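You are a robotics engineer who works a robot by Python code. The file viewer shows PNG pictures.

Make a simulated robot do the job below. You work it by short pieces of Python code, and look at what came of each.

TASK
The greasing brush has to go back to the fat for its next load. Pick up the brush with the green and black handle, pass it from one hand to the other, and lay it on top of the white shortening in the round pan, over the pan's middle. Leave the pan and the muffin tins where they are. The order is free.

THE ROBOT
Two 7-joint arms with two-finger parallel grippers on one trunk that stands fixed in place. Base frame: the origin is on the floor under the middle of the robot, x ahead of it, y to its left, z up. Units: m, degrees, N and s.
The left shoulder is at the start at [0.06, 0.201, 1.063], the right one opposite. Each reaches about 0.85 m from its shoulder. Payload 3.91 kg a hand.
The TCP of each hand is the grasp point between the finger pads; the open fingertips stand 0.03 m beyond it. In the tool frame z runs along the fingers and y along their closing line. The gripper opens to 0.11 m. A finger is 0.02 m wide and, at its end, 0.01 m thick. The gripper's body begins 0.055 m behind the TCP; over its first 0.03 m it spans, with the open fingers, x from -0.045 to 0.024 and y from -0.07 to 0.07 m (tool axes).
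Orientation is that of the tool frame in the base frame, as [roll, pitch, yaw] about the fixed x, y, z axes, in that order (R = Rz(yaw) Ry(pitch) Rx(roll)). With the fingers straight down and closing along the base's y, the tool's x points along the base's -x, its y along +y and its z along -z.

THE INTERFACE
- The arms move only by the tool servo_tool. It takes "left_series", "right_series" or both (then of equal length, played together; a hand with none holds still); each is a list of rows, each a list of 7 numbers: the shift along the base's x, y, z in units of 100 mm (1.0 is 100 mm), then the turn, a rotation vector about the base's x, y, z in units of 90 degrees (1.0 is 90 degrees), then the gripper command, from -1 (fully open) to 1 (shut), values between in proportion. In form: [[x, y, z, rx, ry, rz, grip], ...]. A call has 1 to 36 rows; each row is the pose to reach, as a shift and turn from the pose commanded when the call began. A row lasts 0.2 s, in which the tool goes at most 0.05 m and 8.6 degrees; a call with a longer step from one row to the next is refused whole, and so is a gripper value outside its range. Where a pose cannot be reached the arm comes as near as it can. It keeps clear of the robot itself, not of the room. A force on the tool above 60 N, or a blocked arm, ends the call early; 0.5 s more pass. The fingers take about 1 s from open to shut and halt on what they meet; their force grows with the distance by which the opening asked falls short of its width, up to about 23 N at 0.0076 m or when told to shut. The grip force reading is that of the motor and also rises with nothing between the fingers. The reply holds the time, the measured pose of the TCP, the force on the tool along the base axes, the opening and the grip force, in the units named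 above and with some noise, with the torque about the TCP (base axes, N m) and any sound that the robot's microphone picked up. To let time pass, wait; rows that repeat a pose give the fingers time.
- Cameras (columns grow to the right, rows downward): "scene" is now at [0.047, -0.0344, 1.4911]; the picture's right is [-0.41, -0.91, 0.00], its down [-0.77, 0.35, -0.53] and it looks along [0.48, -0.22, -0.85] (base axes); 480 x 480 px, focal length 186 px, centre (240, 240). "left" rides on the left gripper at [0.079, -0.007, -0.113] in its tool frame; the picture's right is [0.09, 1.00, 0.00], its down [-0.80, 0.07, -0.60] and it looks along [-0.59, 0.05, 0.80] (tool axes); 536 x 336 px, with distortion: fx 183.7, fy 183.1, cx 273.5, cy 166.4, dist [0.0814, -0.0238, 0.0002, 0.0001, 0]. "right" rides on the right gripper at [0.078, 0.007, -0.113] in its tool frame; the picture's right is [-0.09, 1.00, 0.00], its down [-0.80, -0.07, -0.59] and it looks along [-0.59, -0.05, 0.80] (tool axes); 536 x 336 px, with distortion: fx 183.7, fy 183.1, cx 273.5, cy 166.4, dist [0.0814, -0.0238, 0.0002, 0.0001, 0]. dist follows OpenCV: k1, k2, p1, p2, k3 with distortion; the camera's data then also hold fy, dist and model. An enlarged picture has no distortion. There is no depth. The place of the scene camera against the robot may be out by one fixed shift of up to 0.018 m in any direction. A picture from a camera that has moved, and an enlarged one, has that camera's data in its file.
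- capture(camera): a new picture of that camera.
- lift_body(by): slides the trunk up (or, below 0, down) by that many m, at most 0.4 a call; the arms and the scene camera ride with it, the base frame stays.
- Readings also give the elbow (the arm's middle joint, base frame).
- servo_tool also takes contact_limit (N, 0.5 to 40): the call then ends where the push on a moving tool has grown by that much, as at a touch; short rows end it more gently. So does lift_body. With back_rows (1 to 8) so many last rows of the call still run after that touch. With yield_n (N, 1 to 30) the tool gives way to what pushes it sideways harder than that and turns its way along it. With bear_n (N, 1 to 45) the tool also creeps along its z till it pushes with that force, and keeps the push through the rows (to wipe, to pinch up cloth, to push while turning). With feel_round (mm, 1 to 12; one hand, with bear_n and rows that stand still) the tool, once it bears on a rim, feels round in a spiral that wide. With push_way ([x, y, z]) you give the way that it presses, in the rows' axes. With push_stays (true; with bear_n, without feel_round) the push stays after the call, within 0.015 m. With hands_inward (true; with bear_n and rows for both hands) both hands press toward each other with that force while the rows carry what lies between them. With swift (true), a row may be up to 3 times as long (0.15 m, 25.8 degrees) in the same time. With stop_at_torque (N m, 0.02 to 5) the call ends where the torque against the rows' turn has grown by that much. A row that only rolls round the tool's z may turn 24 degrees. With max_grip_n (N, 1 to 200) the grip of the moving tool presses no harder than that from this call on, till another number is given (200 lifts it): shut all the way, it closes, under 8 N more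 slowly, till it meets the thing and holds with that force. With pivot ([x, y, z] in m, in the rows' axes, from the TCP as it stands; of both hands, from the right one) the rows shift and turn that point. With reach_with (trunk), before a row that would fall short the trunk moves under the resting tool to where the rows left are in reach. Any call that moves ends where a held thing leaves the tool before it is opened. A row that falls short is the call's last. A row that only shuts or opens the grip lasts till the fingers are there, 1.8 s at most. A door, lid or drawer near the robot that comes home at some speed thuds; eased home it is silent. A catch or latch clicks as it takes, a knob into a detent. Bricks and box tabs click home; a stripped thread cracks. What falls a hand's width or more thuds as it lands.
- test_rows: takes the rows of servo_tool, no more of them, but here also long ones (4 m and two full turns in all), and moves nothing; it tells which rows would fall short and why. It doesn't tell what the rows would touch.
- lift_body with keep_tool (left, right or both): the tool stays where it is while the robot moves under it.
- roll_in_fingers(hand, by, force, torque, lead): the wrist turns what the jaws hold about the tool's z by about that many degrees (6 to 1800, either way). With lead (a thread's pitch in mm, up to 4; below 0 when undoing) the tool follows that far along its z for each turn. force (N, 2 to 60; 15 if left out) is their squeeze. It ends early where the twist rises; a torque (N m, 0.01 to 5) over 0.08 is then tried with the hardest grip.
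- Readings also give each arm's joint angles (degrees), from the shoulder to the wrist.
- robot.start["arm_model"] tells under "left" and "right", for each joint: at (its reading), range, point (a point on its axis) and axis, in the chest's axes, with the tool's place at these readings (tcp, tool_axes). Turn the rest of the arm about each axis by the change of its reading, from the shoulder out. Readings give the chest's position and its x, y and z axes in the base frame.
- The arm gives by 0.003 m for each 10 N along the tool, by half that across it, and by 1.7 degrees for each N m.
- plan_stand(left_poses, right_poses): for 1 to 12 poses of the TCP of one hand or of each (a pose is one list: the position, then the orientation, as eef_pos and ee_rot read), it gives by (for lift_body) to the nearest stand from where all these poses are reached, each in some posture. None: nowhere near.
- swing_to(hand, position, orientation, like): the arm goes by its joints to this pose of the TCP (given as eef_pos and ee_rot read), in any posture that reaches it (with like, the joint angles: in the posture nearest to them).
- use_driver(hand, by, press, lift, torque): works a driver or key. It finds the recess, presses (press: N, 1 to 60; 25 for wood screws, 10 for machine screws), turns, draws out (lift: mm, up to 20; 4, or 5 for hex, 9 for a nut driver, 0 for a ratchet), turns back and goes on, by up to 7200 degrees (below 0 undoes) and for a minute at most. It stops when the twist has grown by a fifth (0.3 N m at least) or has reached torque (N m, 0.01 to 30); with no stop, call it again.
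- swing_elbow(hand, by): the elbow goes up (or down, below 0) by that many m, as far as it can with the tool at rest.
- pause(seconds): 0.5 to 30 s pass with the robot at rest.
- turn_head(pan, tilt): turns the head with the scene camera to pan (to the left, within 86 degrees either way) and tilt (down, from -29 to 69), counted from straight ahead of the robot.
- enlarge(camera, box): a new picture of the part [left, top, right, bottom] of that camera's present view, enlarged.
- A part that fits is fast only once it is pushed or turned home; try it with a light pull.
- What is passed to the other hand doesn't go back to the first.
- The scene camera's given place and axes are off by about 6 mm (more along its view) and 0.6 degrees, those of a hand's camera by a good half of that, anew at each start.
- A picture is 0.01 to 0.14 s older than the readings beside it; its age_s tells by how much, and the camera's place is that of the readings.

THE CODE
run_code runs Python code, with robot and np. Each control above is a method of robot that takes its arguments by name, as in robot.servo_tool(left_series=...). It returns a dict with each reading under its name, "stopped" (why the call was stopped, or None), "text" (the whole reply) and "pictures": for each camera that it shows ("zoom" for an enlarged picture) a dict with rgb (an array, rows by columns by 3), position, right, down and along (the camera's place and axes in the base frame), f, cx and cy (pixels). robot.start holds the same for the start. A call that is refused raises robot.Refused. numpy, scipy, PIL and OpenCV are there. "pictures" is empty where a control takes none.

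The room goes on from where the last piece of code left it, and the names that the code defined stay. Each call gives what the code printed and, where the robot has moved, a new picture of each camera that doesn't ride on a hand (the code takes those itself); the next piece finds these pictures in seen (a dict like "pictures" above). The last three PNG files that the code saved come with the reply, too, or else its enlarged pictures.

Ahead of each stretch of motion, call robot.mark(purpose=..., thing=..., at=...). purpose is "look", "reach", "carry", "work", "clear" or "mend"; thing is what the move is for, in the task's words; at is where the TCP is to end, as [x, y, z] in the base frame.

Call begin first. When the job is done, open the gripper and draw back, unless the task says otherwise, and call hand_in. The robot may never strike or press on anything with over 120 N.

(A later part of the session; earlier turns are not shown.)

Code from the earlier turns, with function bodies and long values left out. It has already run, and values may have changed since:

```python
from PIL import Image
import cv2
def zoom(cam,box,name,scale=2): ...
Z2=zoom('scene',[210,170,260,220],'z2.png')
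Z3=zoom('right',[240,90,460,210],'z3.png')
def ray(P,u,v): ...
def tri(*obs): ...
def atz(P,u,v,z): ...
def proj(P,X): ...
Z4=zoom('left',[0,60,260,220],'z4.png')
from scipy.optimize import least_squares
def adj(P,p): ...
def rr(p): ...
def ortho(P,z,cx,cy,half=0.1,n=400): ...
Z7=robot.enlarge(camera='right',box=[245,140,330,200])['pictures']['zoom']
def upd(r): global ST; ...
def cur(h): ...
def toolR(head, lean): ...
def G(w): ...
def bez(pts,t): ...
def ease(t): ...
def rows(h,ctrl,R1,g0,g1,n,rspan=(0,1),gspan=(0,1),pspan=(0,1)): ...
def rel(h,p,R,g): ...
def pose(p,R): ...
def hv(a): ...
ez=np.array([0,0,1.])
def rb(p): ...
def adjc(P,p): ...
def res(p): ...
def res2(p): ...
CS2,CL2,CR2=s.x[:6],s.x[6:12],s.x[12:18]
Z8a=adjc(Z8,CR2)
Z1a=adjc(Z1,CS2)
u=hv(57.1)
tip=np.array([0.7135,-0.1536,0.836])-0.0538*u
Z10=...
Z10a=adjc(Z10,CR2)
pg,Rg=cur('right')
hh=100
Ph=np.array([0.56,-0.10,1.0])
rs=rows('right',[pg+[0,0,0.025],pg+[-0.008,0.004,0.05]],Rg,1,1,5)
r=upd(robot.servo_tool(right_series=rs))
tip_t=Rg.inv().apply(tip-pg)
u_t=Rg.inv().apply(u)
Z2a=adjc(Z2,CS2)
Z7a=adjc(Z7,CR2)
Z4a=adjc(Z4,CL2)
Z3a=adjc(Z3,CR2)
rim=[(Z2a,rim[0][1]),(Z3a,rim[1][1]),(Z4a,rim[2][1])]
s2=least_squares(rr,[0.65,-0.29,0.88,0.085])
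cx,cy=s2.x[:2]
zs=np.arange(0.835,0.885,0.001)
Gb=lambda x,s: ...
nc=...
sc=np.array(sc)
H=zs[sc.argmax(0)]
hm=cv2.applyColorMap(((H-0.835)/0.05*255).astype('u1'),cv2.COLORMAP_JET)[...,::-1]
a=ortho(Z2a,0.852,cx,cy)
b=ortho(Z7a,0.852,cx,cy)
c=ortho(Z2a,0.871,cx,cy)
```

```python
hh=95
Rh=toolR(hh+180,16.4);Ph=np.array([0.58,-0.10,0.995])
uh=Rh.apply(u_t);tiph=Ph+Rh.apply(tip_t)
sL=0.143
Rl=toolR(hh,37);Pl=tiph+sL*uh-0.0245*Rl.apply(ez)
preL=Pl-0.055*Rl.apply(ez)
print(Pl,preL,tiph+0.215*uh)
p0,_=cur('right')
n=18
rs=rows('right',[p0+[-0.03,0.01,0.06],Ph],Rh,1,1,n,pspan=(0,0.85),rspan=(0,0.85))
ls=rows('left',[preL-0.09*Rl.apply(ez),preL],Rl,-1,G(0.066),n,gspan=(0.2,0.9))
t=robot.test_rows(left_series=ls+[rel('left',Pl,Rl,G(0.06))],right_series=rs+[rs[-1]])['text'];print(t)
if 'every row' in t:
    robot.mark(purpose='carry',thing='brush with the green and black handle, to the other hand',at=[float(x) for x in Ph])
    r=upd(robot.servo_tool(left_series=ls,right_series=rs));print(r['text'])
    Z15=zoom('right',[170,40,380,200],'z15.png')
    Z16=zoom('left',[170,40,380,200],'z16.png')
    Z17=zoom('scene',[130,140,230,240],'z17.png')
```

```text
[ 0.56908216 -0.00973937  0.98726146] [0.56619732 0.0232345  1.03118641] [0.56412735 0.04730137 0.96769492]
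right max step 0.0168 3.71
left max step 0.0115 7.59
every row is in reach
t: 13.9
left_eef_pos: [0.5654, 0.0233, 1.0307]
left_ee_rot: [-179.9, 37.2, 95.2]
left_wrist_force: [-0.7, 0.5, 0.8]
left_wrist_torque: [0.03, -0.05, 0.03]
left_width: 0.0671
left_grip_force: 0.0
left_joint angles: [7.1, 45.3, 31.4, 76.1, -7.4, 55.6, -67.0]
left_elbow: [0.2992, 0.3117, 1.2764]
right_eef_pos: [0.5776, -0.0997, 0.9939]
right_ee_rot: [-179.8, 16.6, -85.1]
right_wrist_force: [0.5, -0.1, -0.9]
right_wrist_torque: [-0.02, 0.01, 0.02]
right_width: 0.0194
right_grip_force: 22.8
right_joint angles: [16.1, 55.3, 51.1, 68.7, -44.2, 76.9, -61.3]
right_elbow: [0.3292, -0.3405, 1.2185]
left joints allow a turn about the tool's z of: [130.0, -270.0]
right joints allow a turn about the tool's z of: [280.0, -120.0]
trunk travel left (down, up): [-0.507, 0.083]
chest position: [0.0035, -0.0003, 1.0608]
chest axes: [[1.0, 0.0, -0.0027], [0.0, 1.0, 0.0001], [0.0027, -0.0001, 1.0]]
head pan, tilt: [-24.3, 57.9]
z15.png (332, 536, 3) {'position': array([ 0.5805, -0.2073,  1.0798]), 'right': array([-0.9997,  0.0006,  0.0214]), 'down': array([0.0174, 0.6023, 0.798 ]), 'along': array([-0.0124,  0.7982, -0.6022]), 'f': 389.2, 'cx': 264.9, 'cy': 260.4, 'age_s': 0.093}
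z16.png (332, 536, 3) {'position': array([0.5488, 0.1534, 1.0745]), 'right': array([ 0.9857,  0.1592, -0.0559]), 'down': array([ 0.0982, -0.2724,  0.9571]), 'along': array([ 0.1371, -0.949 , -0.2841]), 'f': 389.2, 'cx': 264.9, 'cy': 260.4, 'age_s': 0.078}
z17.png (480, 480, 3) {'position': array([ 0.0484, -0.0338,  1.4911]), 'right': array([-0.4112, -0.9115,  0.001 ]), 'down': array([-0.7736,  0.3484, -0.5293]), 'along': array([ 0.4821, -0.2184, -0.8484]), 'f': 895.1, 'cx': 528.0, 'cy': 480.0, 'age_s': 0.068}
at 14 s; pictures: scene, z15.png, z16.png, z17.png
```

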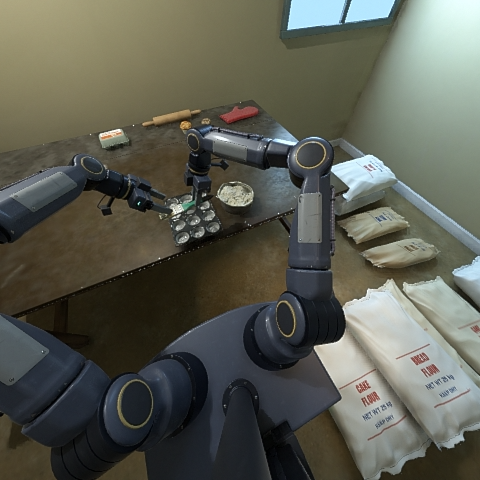

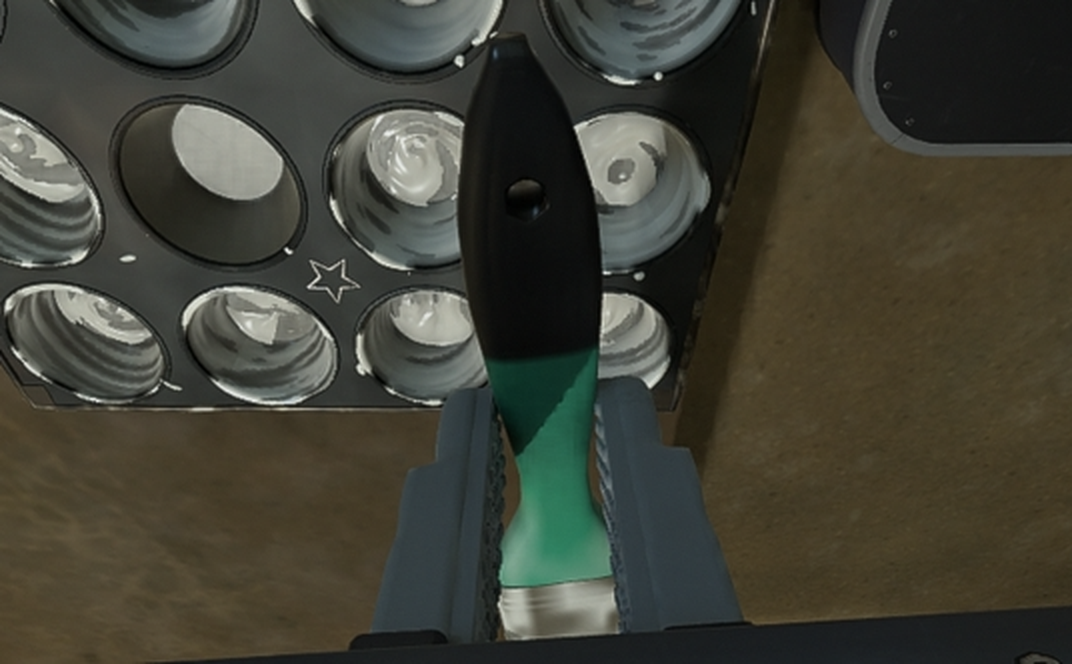

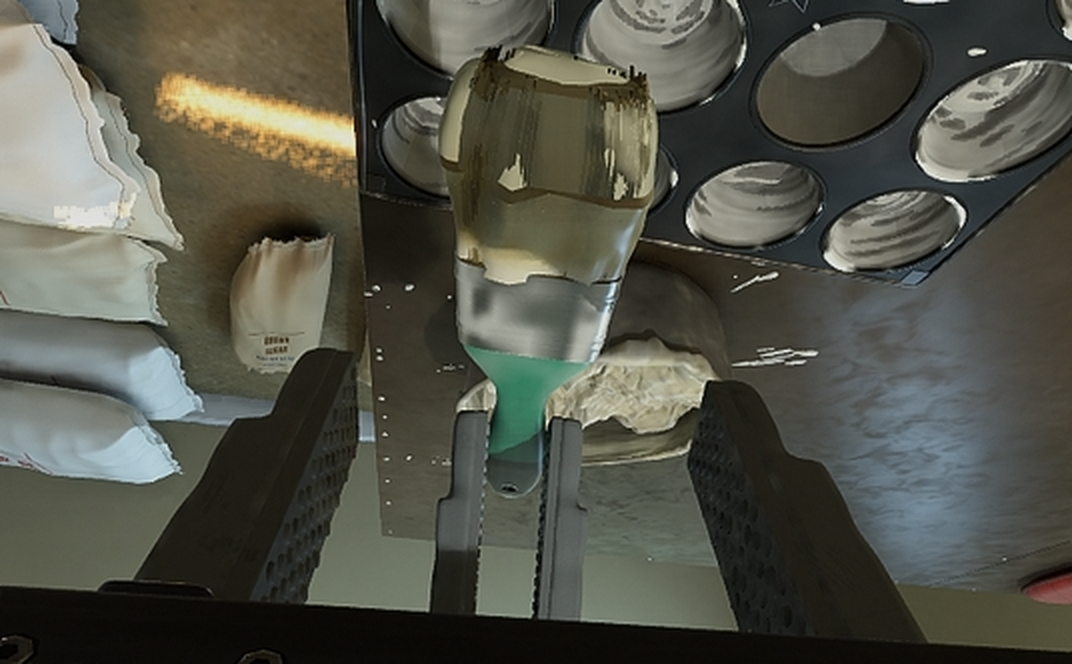

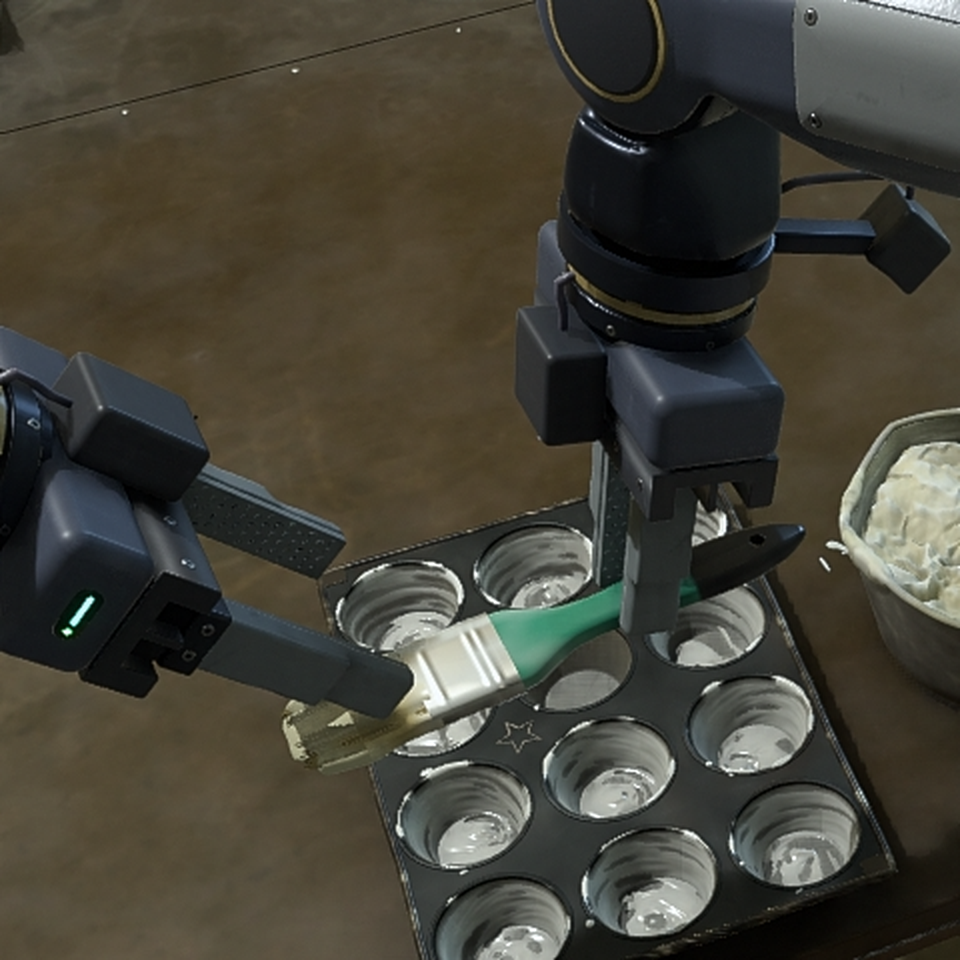

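```python
Z16a=adjc(Z16,CL2);Z17a=adjc(Z17,CS2);Z15a=adjc(Z15,CR2)
pr,Rr=cur('right');pl,Rlc=cur('left')
uh=Rr.apply(u_t);tiph=pr+Rr.apply(tip_t);lat=np.cross(ez,uh)
def bs(X): d=X-tiph;return np.array([d@uh,d@lat,d[2]]).round(4)
for nm,o in dict(fer=[(Z16a,264.5,178),(Z17a,253.5,322.5),(Z15a,278,292)],spot=[(Z16a,256.5,89),(Z17a,170,360)],hole=[(Z16a,256,244.5),(Z17a,379,270),(Z15a,263,100)],end=[(Z16a,281,40),(Z17a,148.5,367.5)]).items():
    X,e=tri(*o);print(nm,X,e,bs(X))
for nm,a,b in (('f1',(459,335),(600,350)),('f2',(456,265),(621,283)),('br',(440,140),(659,150)),('end',(478,55),(648,75))):
    A=atz(Z16a,a[0]/2,a[1]/2,tiph[2]);B=atz(Z16a,b[0]/2,b[1]/2,tiph[2]);print(nm,bs(A),bs(B),bs((A+B)/2))
print([proj(Z16a,pl+Rlc.apply([0.009,sg*0.0335,0.03]))*2 for sg in(-1,1)])
```

```text
fer [ 0.5734 -0.0381  0.969 ] [0.001, 0.002, 0.0019] [ 0.1285 -0.0039  0.0026]
spot [0.5608 0.028  0.9681] [0.0009, 0.0009] [0.1954 0.0031 0.0017]
hole [ 0.583  -0.1458  0.9701] [0.0016, 0.0006, 0.0016] [ 0.0204 -0.0045  0.0037]
end [0.5666 0.0454 0.9614] [0.001, 0.001] [ 0.2123 -0.0042 -0.005 ]
f1 [0.1334 0.0146 0.    ] [ 0.132  -0.0235  0.    ] [ 0.1327 -0.0045  0.    ]
f2 [0.1646 0.0149 0.    ] [ 0.1636 -0.0233  0.    ] [ 0.1641 -0.0042  0.    ]
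br [0.2022 0.0173 0.    ] [ 0.2053 -0.0222  0.    ] [ 0.2038 -0.0025  0.    ]
end [0.2211 0.0107 0.    ] [ 0.2209 -0.0167  0.    ] [ 0.221 -0.003  0.   ]
[array([351.09703302, 366.84398361]), array([688.59424483, 394.262111  ])]
at 14 s; pictures: none, as the robot has not moved
```

```python
Pl=tiph+sL*uh-0.003*lat+[0,0,-0.0015]-0.0245*Rl.apply(ez);print(Pl)
ls=rows('left',[Pl],Rl,G(0.066),G(0.056),7,gspan=(0.3,1))
t=robot.test_rows(left_series=ls)['text'];print(t)
if 'every row' in t:
    robot.mark(purpose='reach',thing='brush with the green and black handle, in the right hand',at=[float(x) for x in Pl])
    r=upd(robot.servo_tool(left_series=ls));print(r['text'])
    Z18=zoom('left',[170,40,380,200],'z18.png')
    Z19=zoom('scene',[150,170,220,240],'z19.png')
    Z20=zoom('right',[170,60,380,220],'z20.png')
```

```text
[ 0.56996098 -0.00905921  0.98491756]
left max step 0.012 0.05
every row is in reach
t: 15.6
left_eef_pos: [0.5705, -0.0086, 0.9868]
left_ee_rot: [179.9, 36.9, 94.6]
left_wrist_force: [1.0, 0.7, 1.3]
left_wrist_torque: [-0.05, 0.03, 0.0]
left_width: 0.0557
left_grip_force: 0.1
left_joint angles: [4.3, 51.0, 29.6, 76.3, -9.4, 49.8, -66.4]
left_elbow: [0.3202, 0.2928, 1.2531]
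right_eef_pos: [0.5777, -0.0998, 0.9939]
right_ee_rot: [-179.8, 16.6, -85.1]
right_wrist_force: [-0.1, -0.2, -0.9]
right_wrist_torque: [-0.01, 0.03, -0.02]
right_width: 0.0194
right_grip_force: 23.0
right_joint angles: [16.1, 55.3, 51.1, 68.7, -44.2, 76.9, -61.3]
right_elbow: [0.3292, -0.3405, 1.2185]
left joints allow a turn about the tool's z of: [130.0, -280.0]
trunk travel left (down, up): [-0.507, 0.083]
chest position: [0.0037, -0.0005, 1.0608]
chest axes: [[1.0, 0.0, -0.0028], [0.0, 1.0, 0.0003], [0.0028, -0.0003, 1.0]]
head pan, tilt: [-24.3, 57.9]
z18.png (332, 536, 3) {'position': array([0.5521, 0.1209, 1.0299]), 'right': array([ 0.9872,  0.1514, -0.0503]), 'down': array([ 0.0916, -0.2795,  0.9557]), 'along': array([ 0.1307, -0.9481, -0.2898]), 'f': 389.2, 'cx': 264.9, 'cy': 260.4, 'age_s': 0.083}
z19.png (480, 480, 3) {'position': array([ 0.0486, -0.034 ,  1.4911]), 'right': array([-0.4112, -0.9115,  0.0009]), 'down': array([-0.7737,  0.3485, -0.5291]), 'along': array([ 0.482 , -0.2183, -0.8485]), 'f': 1278.7, 'cx': 617.1, 'cy': 480.0, 'age_s': 0.074}
z20.png (332, 536, 3) {'position': array([ 0.5806, -0.2074,  1.0798]), 'right': array([-0.9997,  0.0006,  0.0213]), 'down': array([0.0174, 0.6022, 0.7981]), 'along': array([-0.0123,  0.7983, -0.6022]), 'f': 386.7, 'cx': 264.9, 'cy': 219.4, 'age_s': 0.098}
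at 16 s; pictures: scene, z18.png, z19.png, z20.png
```

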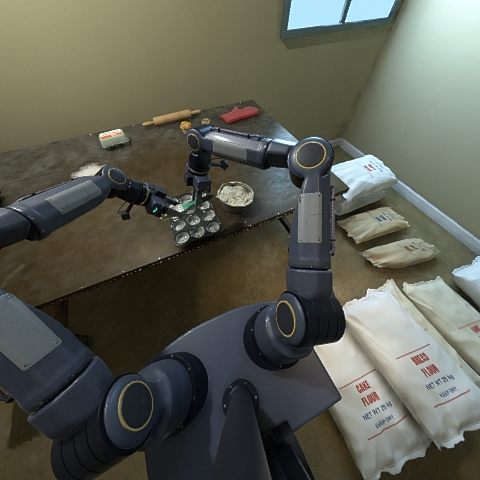

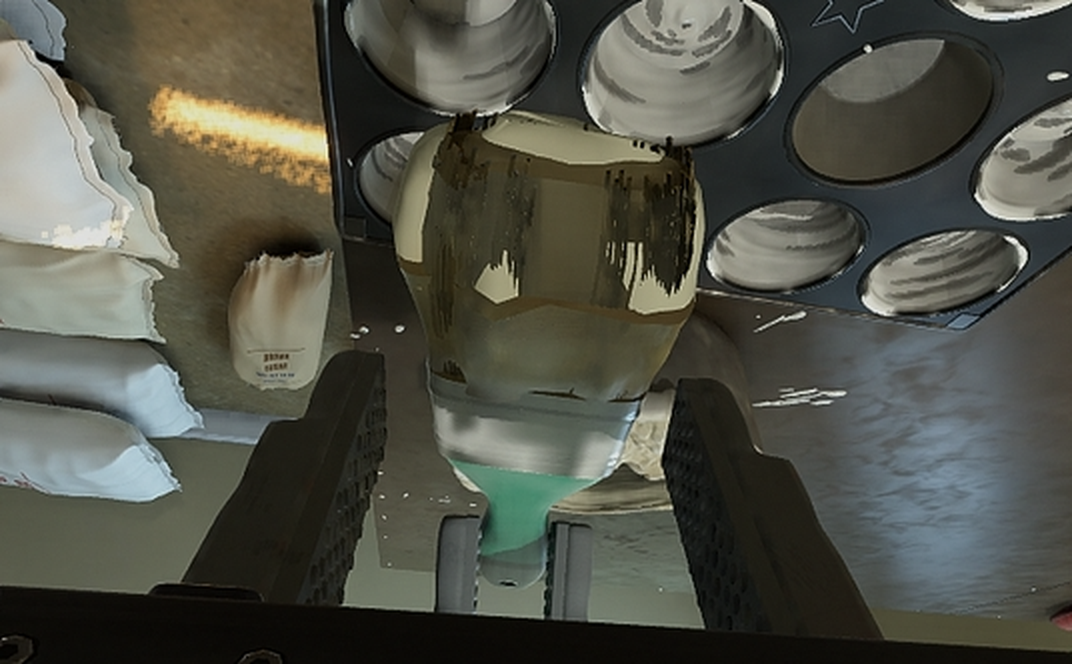

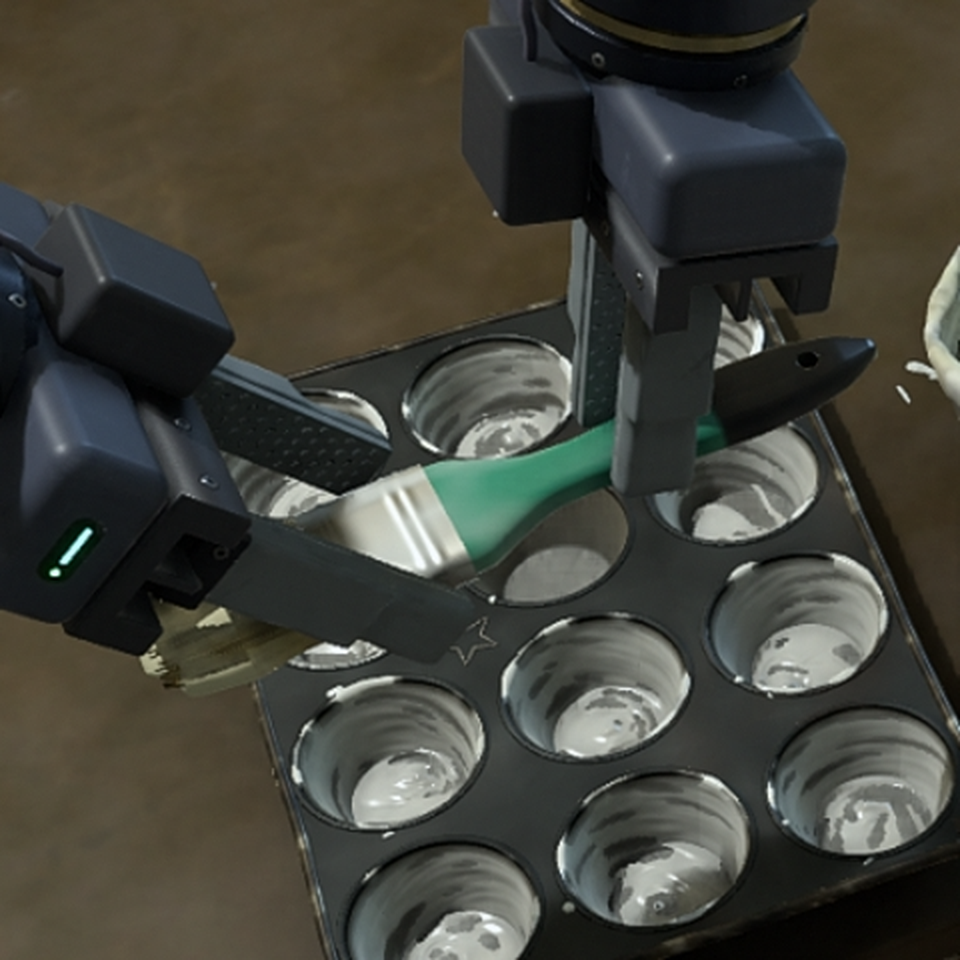

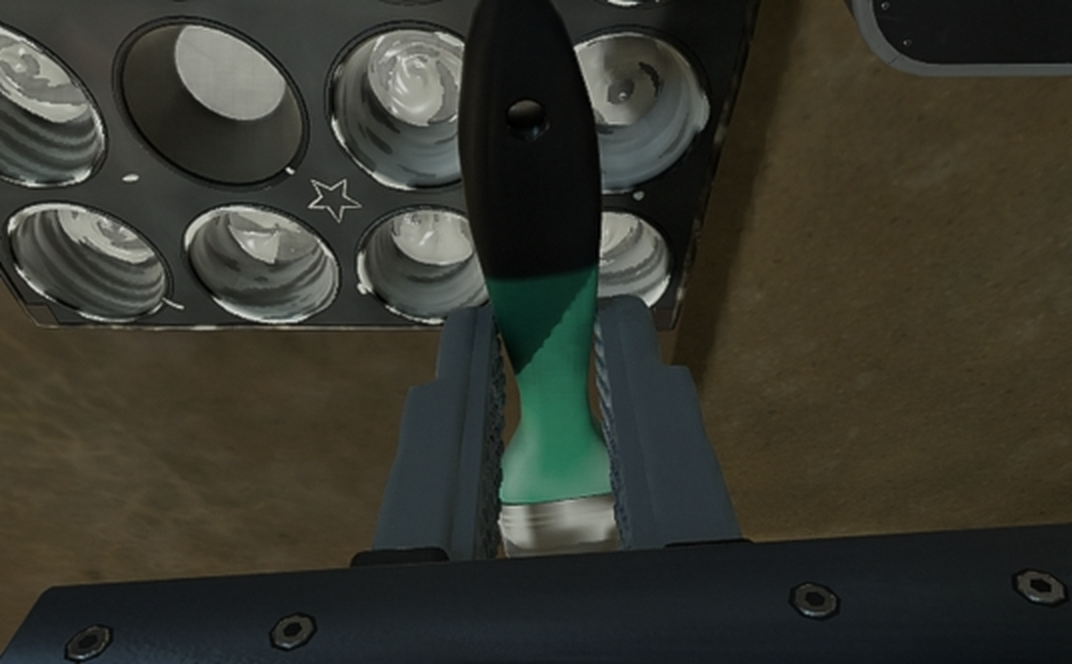

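```python
r=upd(robot.servo_tool(left_series=[[0,0,0,0,0,0,1]]));print(r['text'])
Z21=zoom('left',[170,40,380,200],'z21.png')
Z22=zoom('scene',[150,170,220,240],'z22.png')
```

```text
t: 17.0
left_eef_pos: [0.5705, -0.0089, 0.9866]
left_ee_rot: [179.9, 37.0, 94.5]
left_wrist_force: [0.6, -0.3, 0.5]
left_mean force: [-0.04, 0.0, 0.2]
left_wrist_torque: [-0.02, 0.01, -0.01]
left_width: 0.0376
left_grip_force: 23.0
left_joint angles: [4.5, 51.1, 29.7, 76.3, -9.3, 49.6, -66.6]
left_elbow: [0.3199, 0.2935, 1.2601]
right_eef_pos: [0.5776, -0.0997, 0.9939]
right_ee_rot: [-179.8, 16.6, -85.1]
right_wrist_force: [-0.4, 0.9, -1.0]
right_mean force: [-0.12, 0.24, -0.66]
right_wrist_torque: [-0.05, -0.03, 0.01]
right_width: 0.0194
right_grip_force: 23.2
right_joint angles: [16.1, 55.3, 51.1, 68.8, -44.2, 76.8, -61.2]
right_elbow: [0.3292, -0.3405, 1.2185]
left joints allow a turn about the tool's z of: [130.0, -280.0]
trunk travel left (down, up): [-0.507, 0.083]
chest position: [0.0036, -0.0004, 1.0608]
chest axes: [[1.0, 0.0, -0.0027], [0.0, 1.0, 0.0002], [0.0027, -0.0002, 1.0]]
head pan, tilt: [-24.3, 57.9]
z21.png (332, 536, 3) {'position': array([0.5525, 0.1221, 1.029 ]), 'right': array([ 0.9876,  0.1488, -0.0517]), 'down': array([ 0.0915, -0.2749,  0.9571]), 'along': array([ 0.1282, -0.9498, -0.2852]), 'f': 389.2, 'cx': 264.9, 'cy': 260.4, 'age_s': 0.071}
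z22.png (480, 480, 3) {'position': array([ 0.0485, -0.0339,  1.4911]), 'right': array([-0.4112, -0.9115,  0.0009]), 'down': array([-0.7736,  0.3485, -0.5292]), 'along': array([ 0.4821, -0.2183, -0.8485]), 'f': 1278.7, 'cx': 617.1, 'cy': 480.0, 'age_s': 0.094}
at 17 s; pictures: scene, z21.png, z22.png
```

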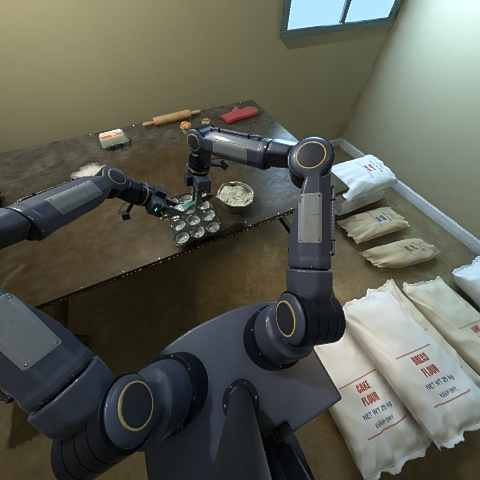

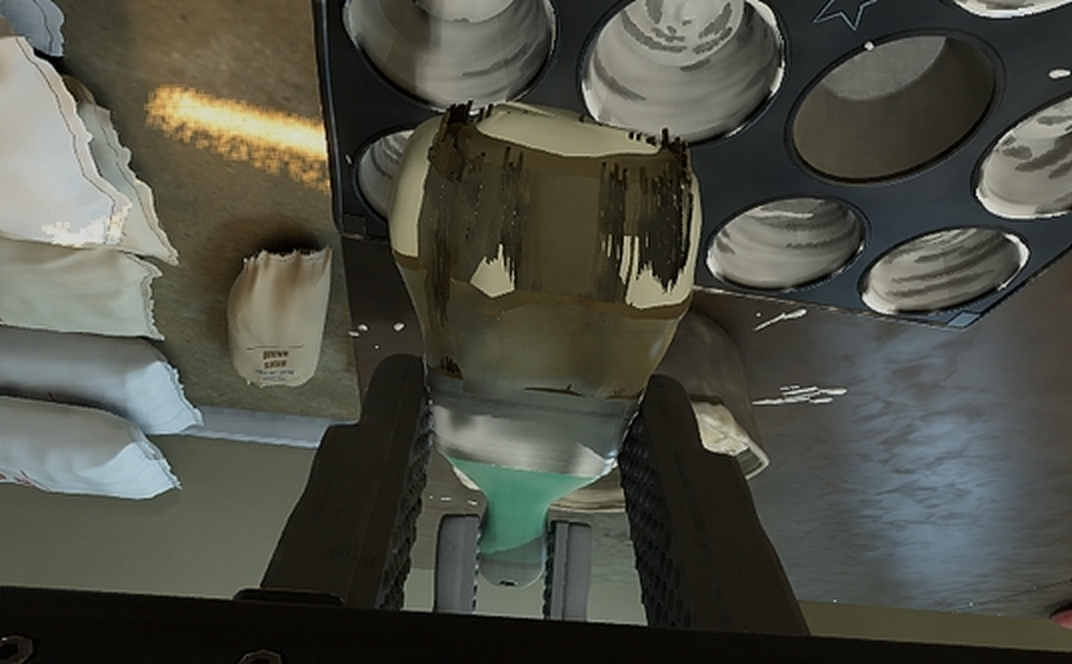

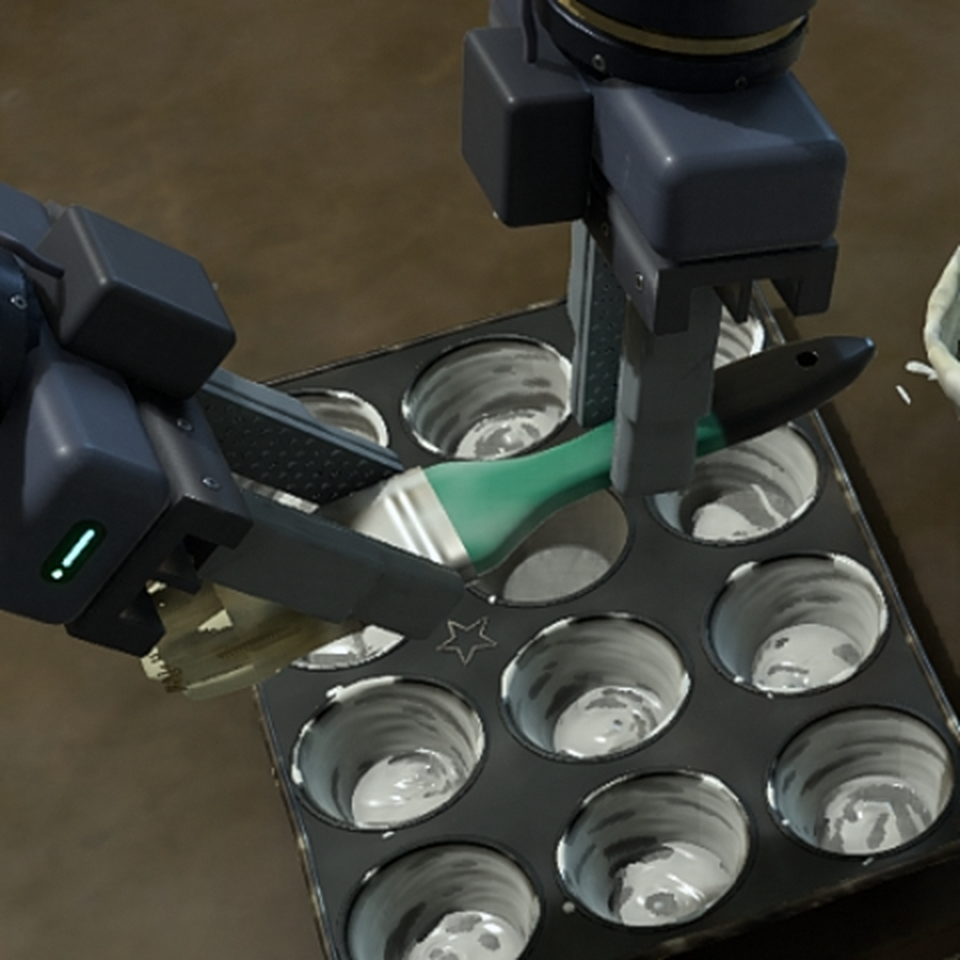

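```python
pl,Rlc=cur('left');pr,Rr=cur('right')
park=np.array([0.58,-0.45,1.06])
n=16
rs=[[0,0,0,0,0,0,G(0.05)]]+rows('right',[pr-0.11*Rr.apply(ez),pr+[0,-0.15,0.08],park],Rr,G(0.05),-1,n,gspan=(0.15,0.6))
t=robot.test_rows(right_series=rs)['text'];print(t)
if 'every row' in t:
    robot.mark(purpose='clear',thing='brush with the green and black handle, now in the left hand',at=[float(x) for x in park])
    r=upd(robot.servo_tool(right_series=rs));print(r['text'])
    Z23=zoom('left',[170,40,380,200],'z23.png')
    Z24=zoom('scene',[155,160,260,245],'z24.png')
    Z25=zoom('right',[170,80,330,200],'z25.png')
```

```text
right max step 0.0394 0.0
every row is in reach
t: 22.1
left_eef_pos: [0.5697, -0.0086, 0.9863]
left_ee_rot: [179.9, 36.8, 94.5]
left_wrist_force: [0.1, -0.1, 0.4]
left_wrist_torque: [-0.01, -0.03, 0.0]
left_width: 0.0376
left_grip_force: 22.9
left_joint angles: [4.5, 51.1, 29.7, 76.3, -9.3, 49.6, -66.6]
left_elbow: [0.3199, 0.2935, 1.2601]
right_eef_pos: [0.581, -0.4479, 1.0611]
right_ee_rot: [-179.8, 16.5, -84.7]
right_wrist_force: [-0.6, 0.2, 0.5]
right_wrist_torque: [0.01, -0.03, 0.02]
right_width: 0.1097
right_grip_force: 0.1
right_joint angles: [32.8, 54.6, 49.0, 25.0, -44.3, 107.7, -109.5]
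right_elbow: [0.2918, -0.4117, 1.1981]
right joints allow a turn about the tool's z of: [290.0, -60.0]
trunk travel left (down, up): [-0.507, 0.083]
chest position: [0.0029, -0.0004, 1.0625]
chest axes: [[1.0, 0.0, -0.0027], [0.0, 1.0, 0.0008], [0.0027, -0.0008, 1.0]]
head pan, tilt: [-24.3, 57.9]
z23.png (332, 536, 3) {'position': array([0.5539, 0.1198, 1.0314]), 'right': array([ 0.9874,  0.1505, -0.049 ]), 'down': array([ 0.0896, -0.2766,  0.9568]), 'along': array([ 0.1304, -0.9491, -0.2867]), 'f': 389.2, 'cx': 264.9, 'cy': 260.4, 'age_s': 0.086}
z24.png (480, 480, 3) {'position': array([ 0.0485, -0.0349,  1.4911]), 'right': array([-0.4112, -0.9115,  0.0003]), 'down': array([-0.7736,  0.3488, -0.529 ]), 'along': array([ 0.4821, -0.2178, -0.8486]), 'f': 852.5, 'cx': 388.6, 'cy': 411.4, 'age_s': 0.077}
z25.png (332, 536, 3) {'position': array([ 0.5838, -0.5557,  1.1465]), 'right': array([-0.9997, -0.0063,  0.022 ]), 'down': array([0.0138, 0.6037, 0.7971]), 'along': array([-0.0184,  0.7972, -0.6034]), 'f': 513.4, 'cx': 330.8, 'cy': 237.9, 'age_s': 0.068}
at 22 s; pictures: scene, z23.png, z24.png, z25.png
```

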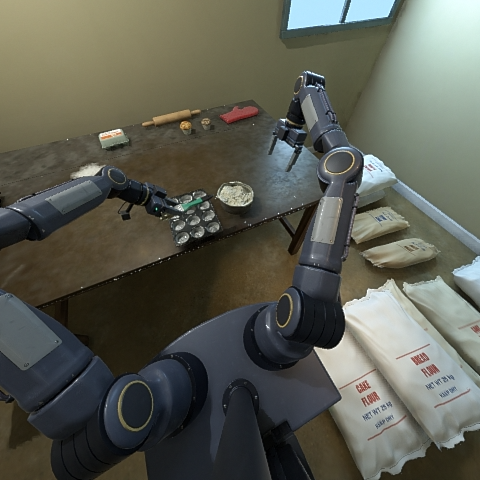

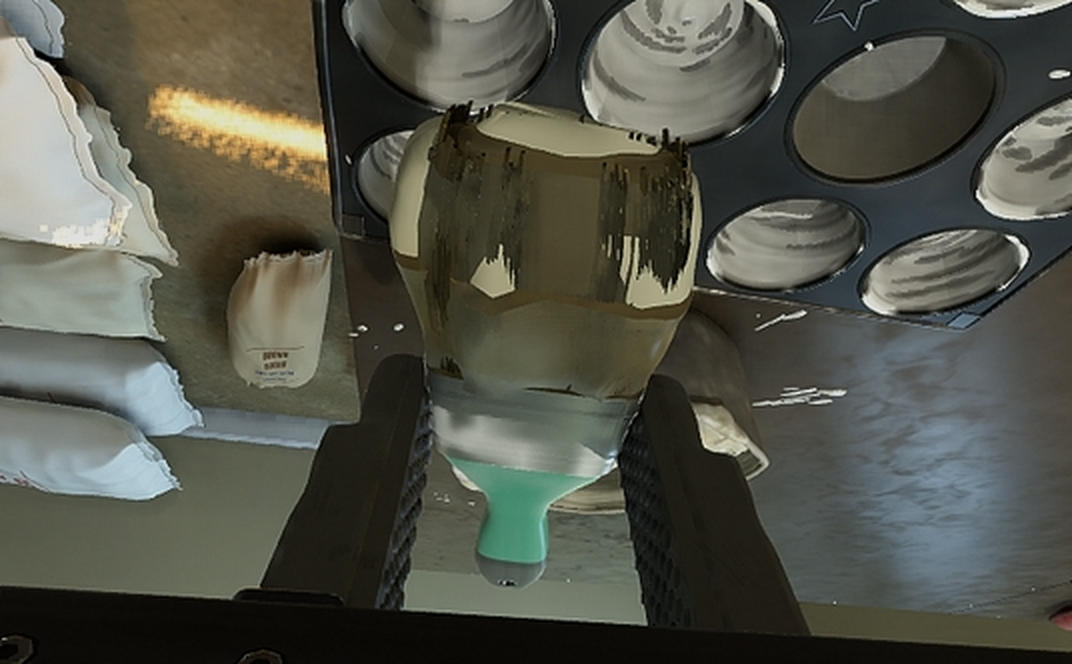

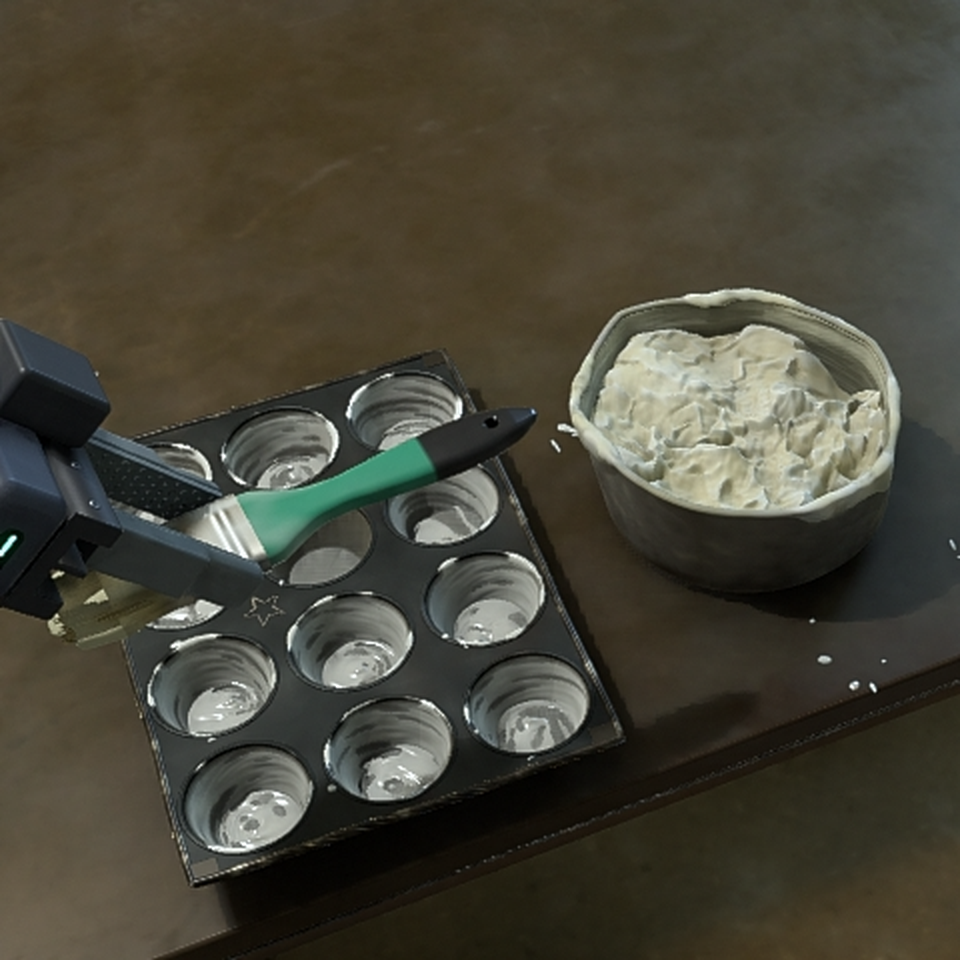

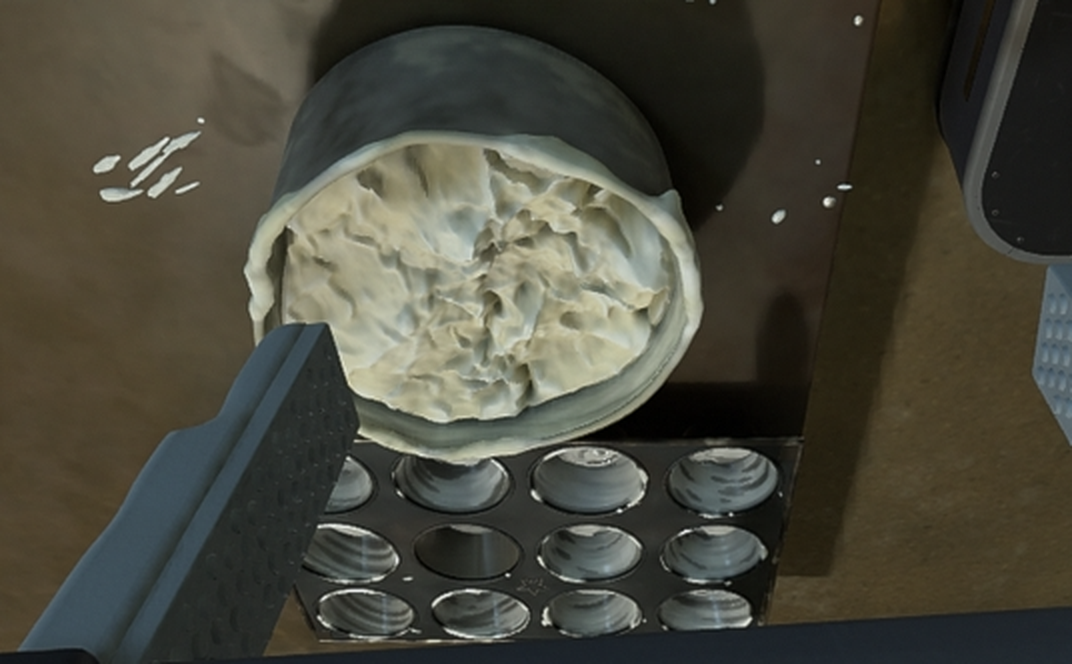

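```python
Z26=robot.enlarge(camera='scene',box=[210,170,260,220])['pictures']['zoom'];Z26a=adjc(Z26,CS2)
Z25a=adjc(Z25,CR2);Z24a=adjc(Z24,CS2);Z23a=adjc(Z23,CL2)
print('c1',proj(Z25a,[0.5258,-0.2785,0.8035])*2,(778,217),'NR',proj(Z25a,[0.5055,-0.163,0.8293])*2,(803,438))
zs=np.arange(0.835,0.885,0.001);sc=[]
for z in zs:
    ims=[cv2.cvtColor(ortho(P,z,cx,cy),cv2.COLOR_RGB2GRAY).astype('f4') for P in (Z26a,Z7a,Z25a)]
    ims=[Gb(a,1.2)-Gb(a,6) for a in ims]
    sc.append(nc(ims[0],ims[1])+nc(ims[1],ims[2])+nc(ims[0],ims[2]))
sc=np.array(sc);H=zs[sc.argmax(0)]
print(((H[20:390:20,20:390:20]-0.8)*1000).round().astype(int))
def ann(im):
    im=im.copy();cv2.circle(im,(200,200),3,(255,0,0),-1);cv2.circle(im,(200,200),140,(255,0,0),1)
    d=hv(112);cv2.line(im,(int(200-190*d[1]),int(200-190*d[0])),(int(200+190*d[1]),int(200+190*d[0])),(0,0,255),1);return im
Image.fromarray(np.vstack([np.hstack([ann(ortho(P,z,cx,cy)) for P in (Z26a,Z7a,Z25a)]) for z in (0.873,0.853)])).save('o.png')
pl,Rlc=cur('left')
for nm,o in dict(fer=[(Z23a,266,235),(Z24a,127,262)],spot=[(Z23a,246.5,139),(Z24a,48,298.5)],hole=[(Z23a,254,291),(Z24a,245.5,211)],end=[(Z23a,283,74),(Z24a,27,311)]).items():
    X,e=tri(*o);print(nm,X,e,Rlc.inv().apply(X-pl).round(4))
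```

```text
c1 [782.57447898 224.51719656] (778, 217) NR [804.48104119 443.96833847] (803, 438)
[[48 54 63 73 64 57 49 52 35 72 56 56 39 72 39 43 43 53 85]
 [74 76 82 84 52 58 40 35 71 39 71 49 40 49 71 71 35 46 47]
 [75 40 82 55 55 54 54 55 57 41 70 49 51 50 71 71 36 46 49]
 [80 68 69 57 58 54 54 55 57 52 46 49 51 51 52 70 70 40 82]
 [35 69 69 59 58 57 55 56 56 53 47 46 47 58 52 70 70 36 44]
 [69 69 69 58 59 58 58 58 57 54 48 46 47 45 45 47 70 70 43]
 [71 70 42 57 51 51 52 58 59 53 47 47 48 46 44 45 70 69 70]
 [73 72 69 56 52 51 50 57 53 54 47 56 57 52 47 38 62 70 70]
 [68 69 69 57 53 53 49 49 50 50 51 58 60 52 51 71 62 70 69]
 [47 69 70 59 53 51 50 49 49 50 52 54 67 59 44 53 64 69 69]
 [69 69 69 54 52 48 49 39 50 49 46 47 55 58 50 53 56 69 69]
 [37 70 70 53 52 43 48 48 49 48 46 46 47 53 52 51 70 70 68]
 [69 70 70 70 54 46 45 46 48 48 51 47 48 52 53 68 70 71 65]
 [70 70 70 70 63 63 46 49 46 46 51 48 43 58 55 69 70 62 38]
 [76 75 70 70 70 72 58 58 49 48 52 48 76 48 55 69 69 68 43]
 [78 79 73 70 70 70 72 59 85 61 54 54 80 53 67 67 68 77 55]
 [79 79 44 74 70 70 70 70 70 71 71 70 71 73 73 72 36 40 58]
 [84 85 74 38 52 70 70 70 70 71 72 72 72 75 77 47 72 51 40]
 [75 76 77 72 77 78 81 70 70 71 72 73 73 75 83 64 81 45 38]]
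fer [ 0.5749 -0.0403  0.9677] [0.0019, 0.0019] [-0.0145  0.0026  0.0341]
spot [0.5604 0.027  0.968 ] [0.0001, 0.0001] [ 0.04   -0.0065 -0.0071]
hole [ 0.5841 -0.1463  0.9709] [0.0005, 0.0005] [-0.1016  0.0034  0.0952]
end [0.5652 0.0453 0.9599] [0.0021, 0.0021] [ 0.0591 -0.0002 -0.0113]
at 22 s; pictures: o.png
```

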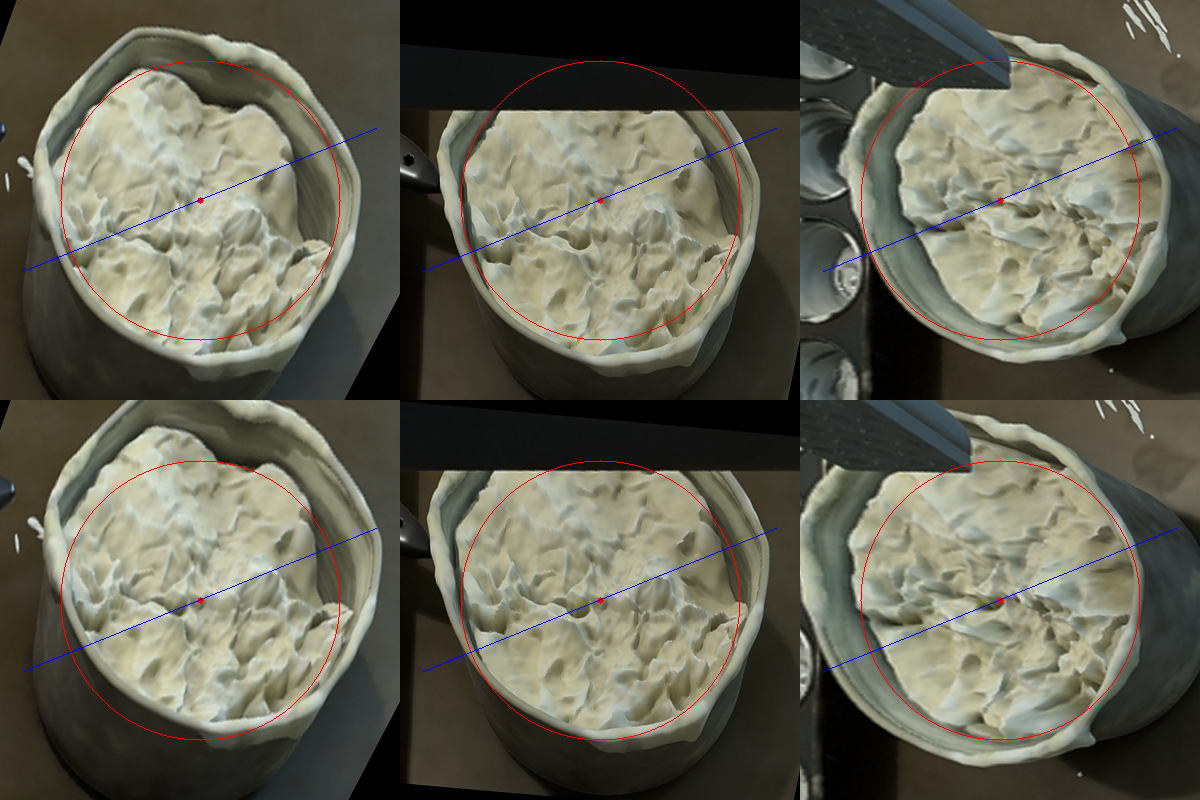

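```python
E_t=Rlc.inv().apply(np.array([0.5655,0.0453,0.959])-pl);H_t=Rlc.inv().apply(np.array([0.5825,-0.1463,0.965])-pl);E_t[1]=0;H_t[1]=0
hq=110;C=np.array([0.645,-0.2865,0])
Rq=toolR(hq,43.6);Eq=C+0.062*hv(hq)+[0,0,0.860];Pq=Eq-Rq.apply(E_t);print(Pq,Pq+Rq.apply(H_t))
preQ=Pq+[0,0,0.03]
ls=rows('left',[preQ+[-0.01,0.035,0.075],preQ],Rq,1,1,16,rspan=(0,0.9))
t=robot.test_rows(left_series=ls+[rel('left',Pq-[0,0,0.008],Rq,1)])['text'];print(t)
if 'every row' in t:
    robot.mark(purpose='carry',thing='brush onto the white shortening in the round pan',at=[float(x) for x in Pq])
    r=upd(robot.servo_tool(left_series=ls));print(r['text'])
    Z27=zoom('left',[130,20,420,200],'z27.png')
    Z28=zoom('scene',[200,160,270,230],'z28.png')
    Z29=zoom('right',[190,80,310,170],'z29.png')
```

```text
[ 0.64104986 -0.27564709  0.89350934] [ 0.68887499 -0.40704555  0.88872969]
left max step 0.0312 1.75
every row is in reach
t: 26.2
left_eef_pos: [0.6423, -0.2769, 0.9231]
left_ee_rot: [179.9, 43.9, 110.1]
left_wrist_force: [0.2, 0.1, 0.1]
left_wrist_torque: [0.05, 0.03, 0.03]
left_width: 0.0376
left_grip_force: 23.0
left_joint angles: [-26.9, 87.3, 20.8, 27.8, -10.6, 42.8, -42.5]
left_elbow: [0.3605, 0.0617, 1.1281]
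right_eef_pos: [0.5811, -0.4481, 1.0611]
right_ee_rot: [-179.8, 16.5, -84.7]
right_wrist_force: [-0.5, 0.0, -0.5]
right_wrist_torque: [-0.02, 0.04, 0.0]
right_width: 0.1097
right_grip_force: 0.0
right_joint angles: [32.8, 54.5, 49.0, 25.2, -44.2, 107.6, -109.4]
right_elbow: [0.2906, -0.4103, 1.196]
left joints allow a turn about the tool's z of: [140.0, -230.0]
trunk travel left (down, up): [-0.507, 0.083]
chest position: [0.0026, -0.0013, 1.0624]
chest axes: [[1.0, 0.0, -0.0029], [0.0, 1.0, 0.0018], [0.0029, -0.0018, 1.0]]
head pan, tilt: [-24.3, 57.9]
z27.png (332, 536, 3) {'position': array([ 0.5886, -0.1513,  0.9502]), 'right': array([ 0.913 ,  0.4035, -0.0595]), 'down': array([ 0.1234, -0.1343,  0.9832]), 'along': array([ 0.3888, -0.9051, -0.1724]), 'f': 348.4, 'cx': 265.4, 'cy': 267.9, 'age_s': 0.082}
z28.png (480, 480, 3) {'position': array([ 0.0487, -0.0362,  1.491 ]), 'right': array([-0.4112, -0.9115, -0.0004]), 'down': array([-0.7737,  0.3493, -0.5286]), 'along': array([ 0.482 , -0.217 , -0.8489]), 'f': 1278.7, 'cx': 274.3, 'cy': 548.6, 'age_s': 0.073}
z29.png (332, 536, 3) {'position': array([ 0.5839, -0.556 ,  1.1465]), 'right': array([-0.9997, -0.0065,  0.022 ]), 'down': array([0.0137, 0.6035, 0.7973]), 'along': array([-0.0185,  0.7974, -0.6032]), 'f': 686.7, 'cx': 353.6, 'cy': 318.3, 'age_s': 0.097}
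at 26 s; pictures: scene, z27.png, z28.png, z29.png
```

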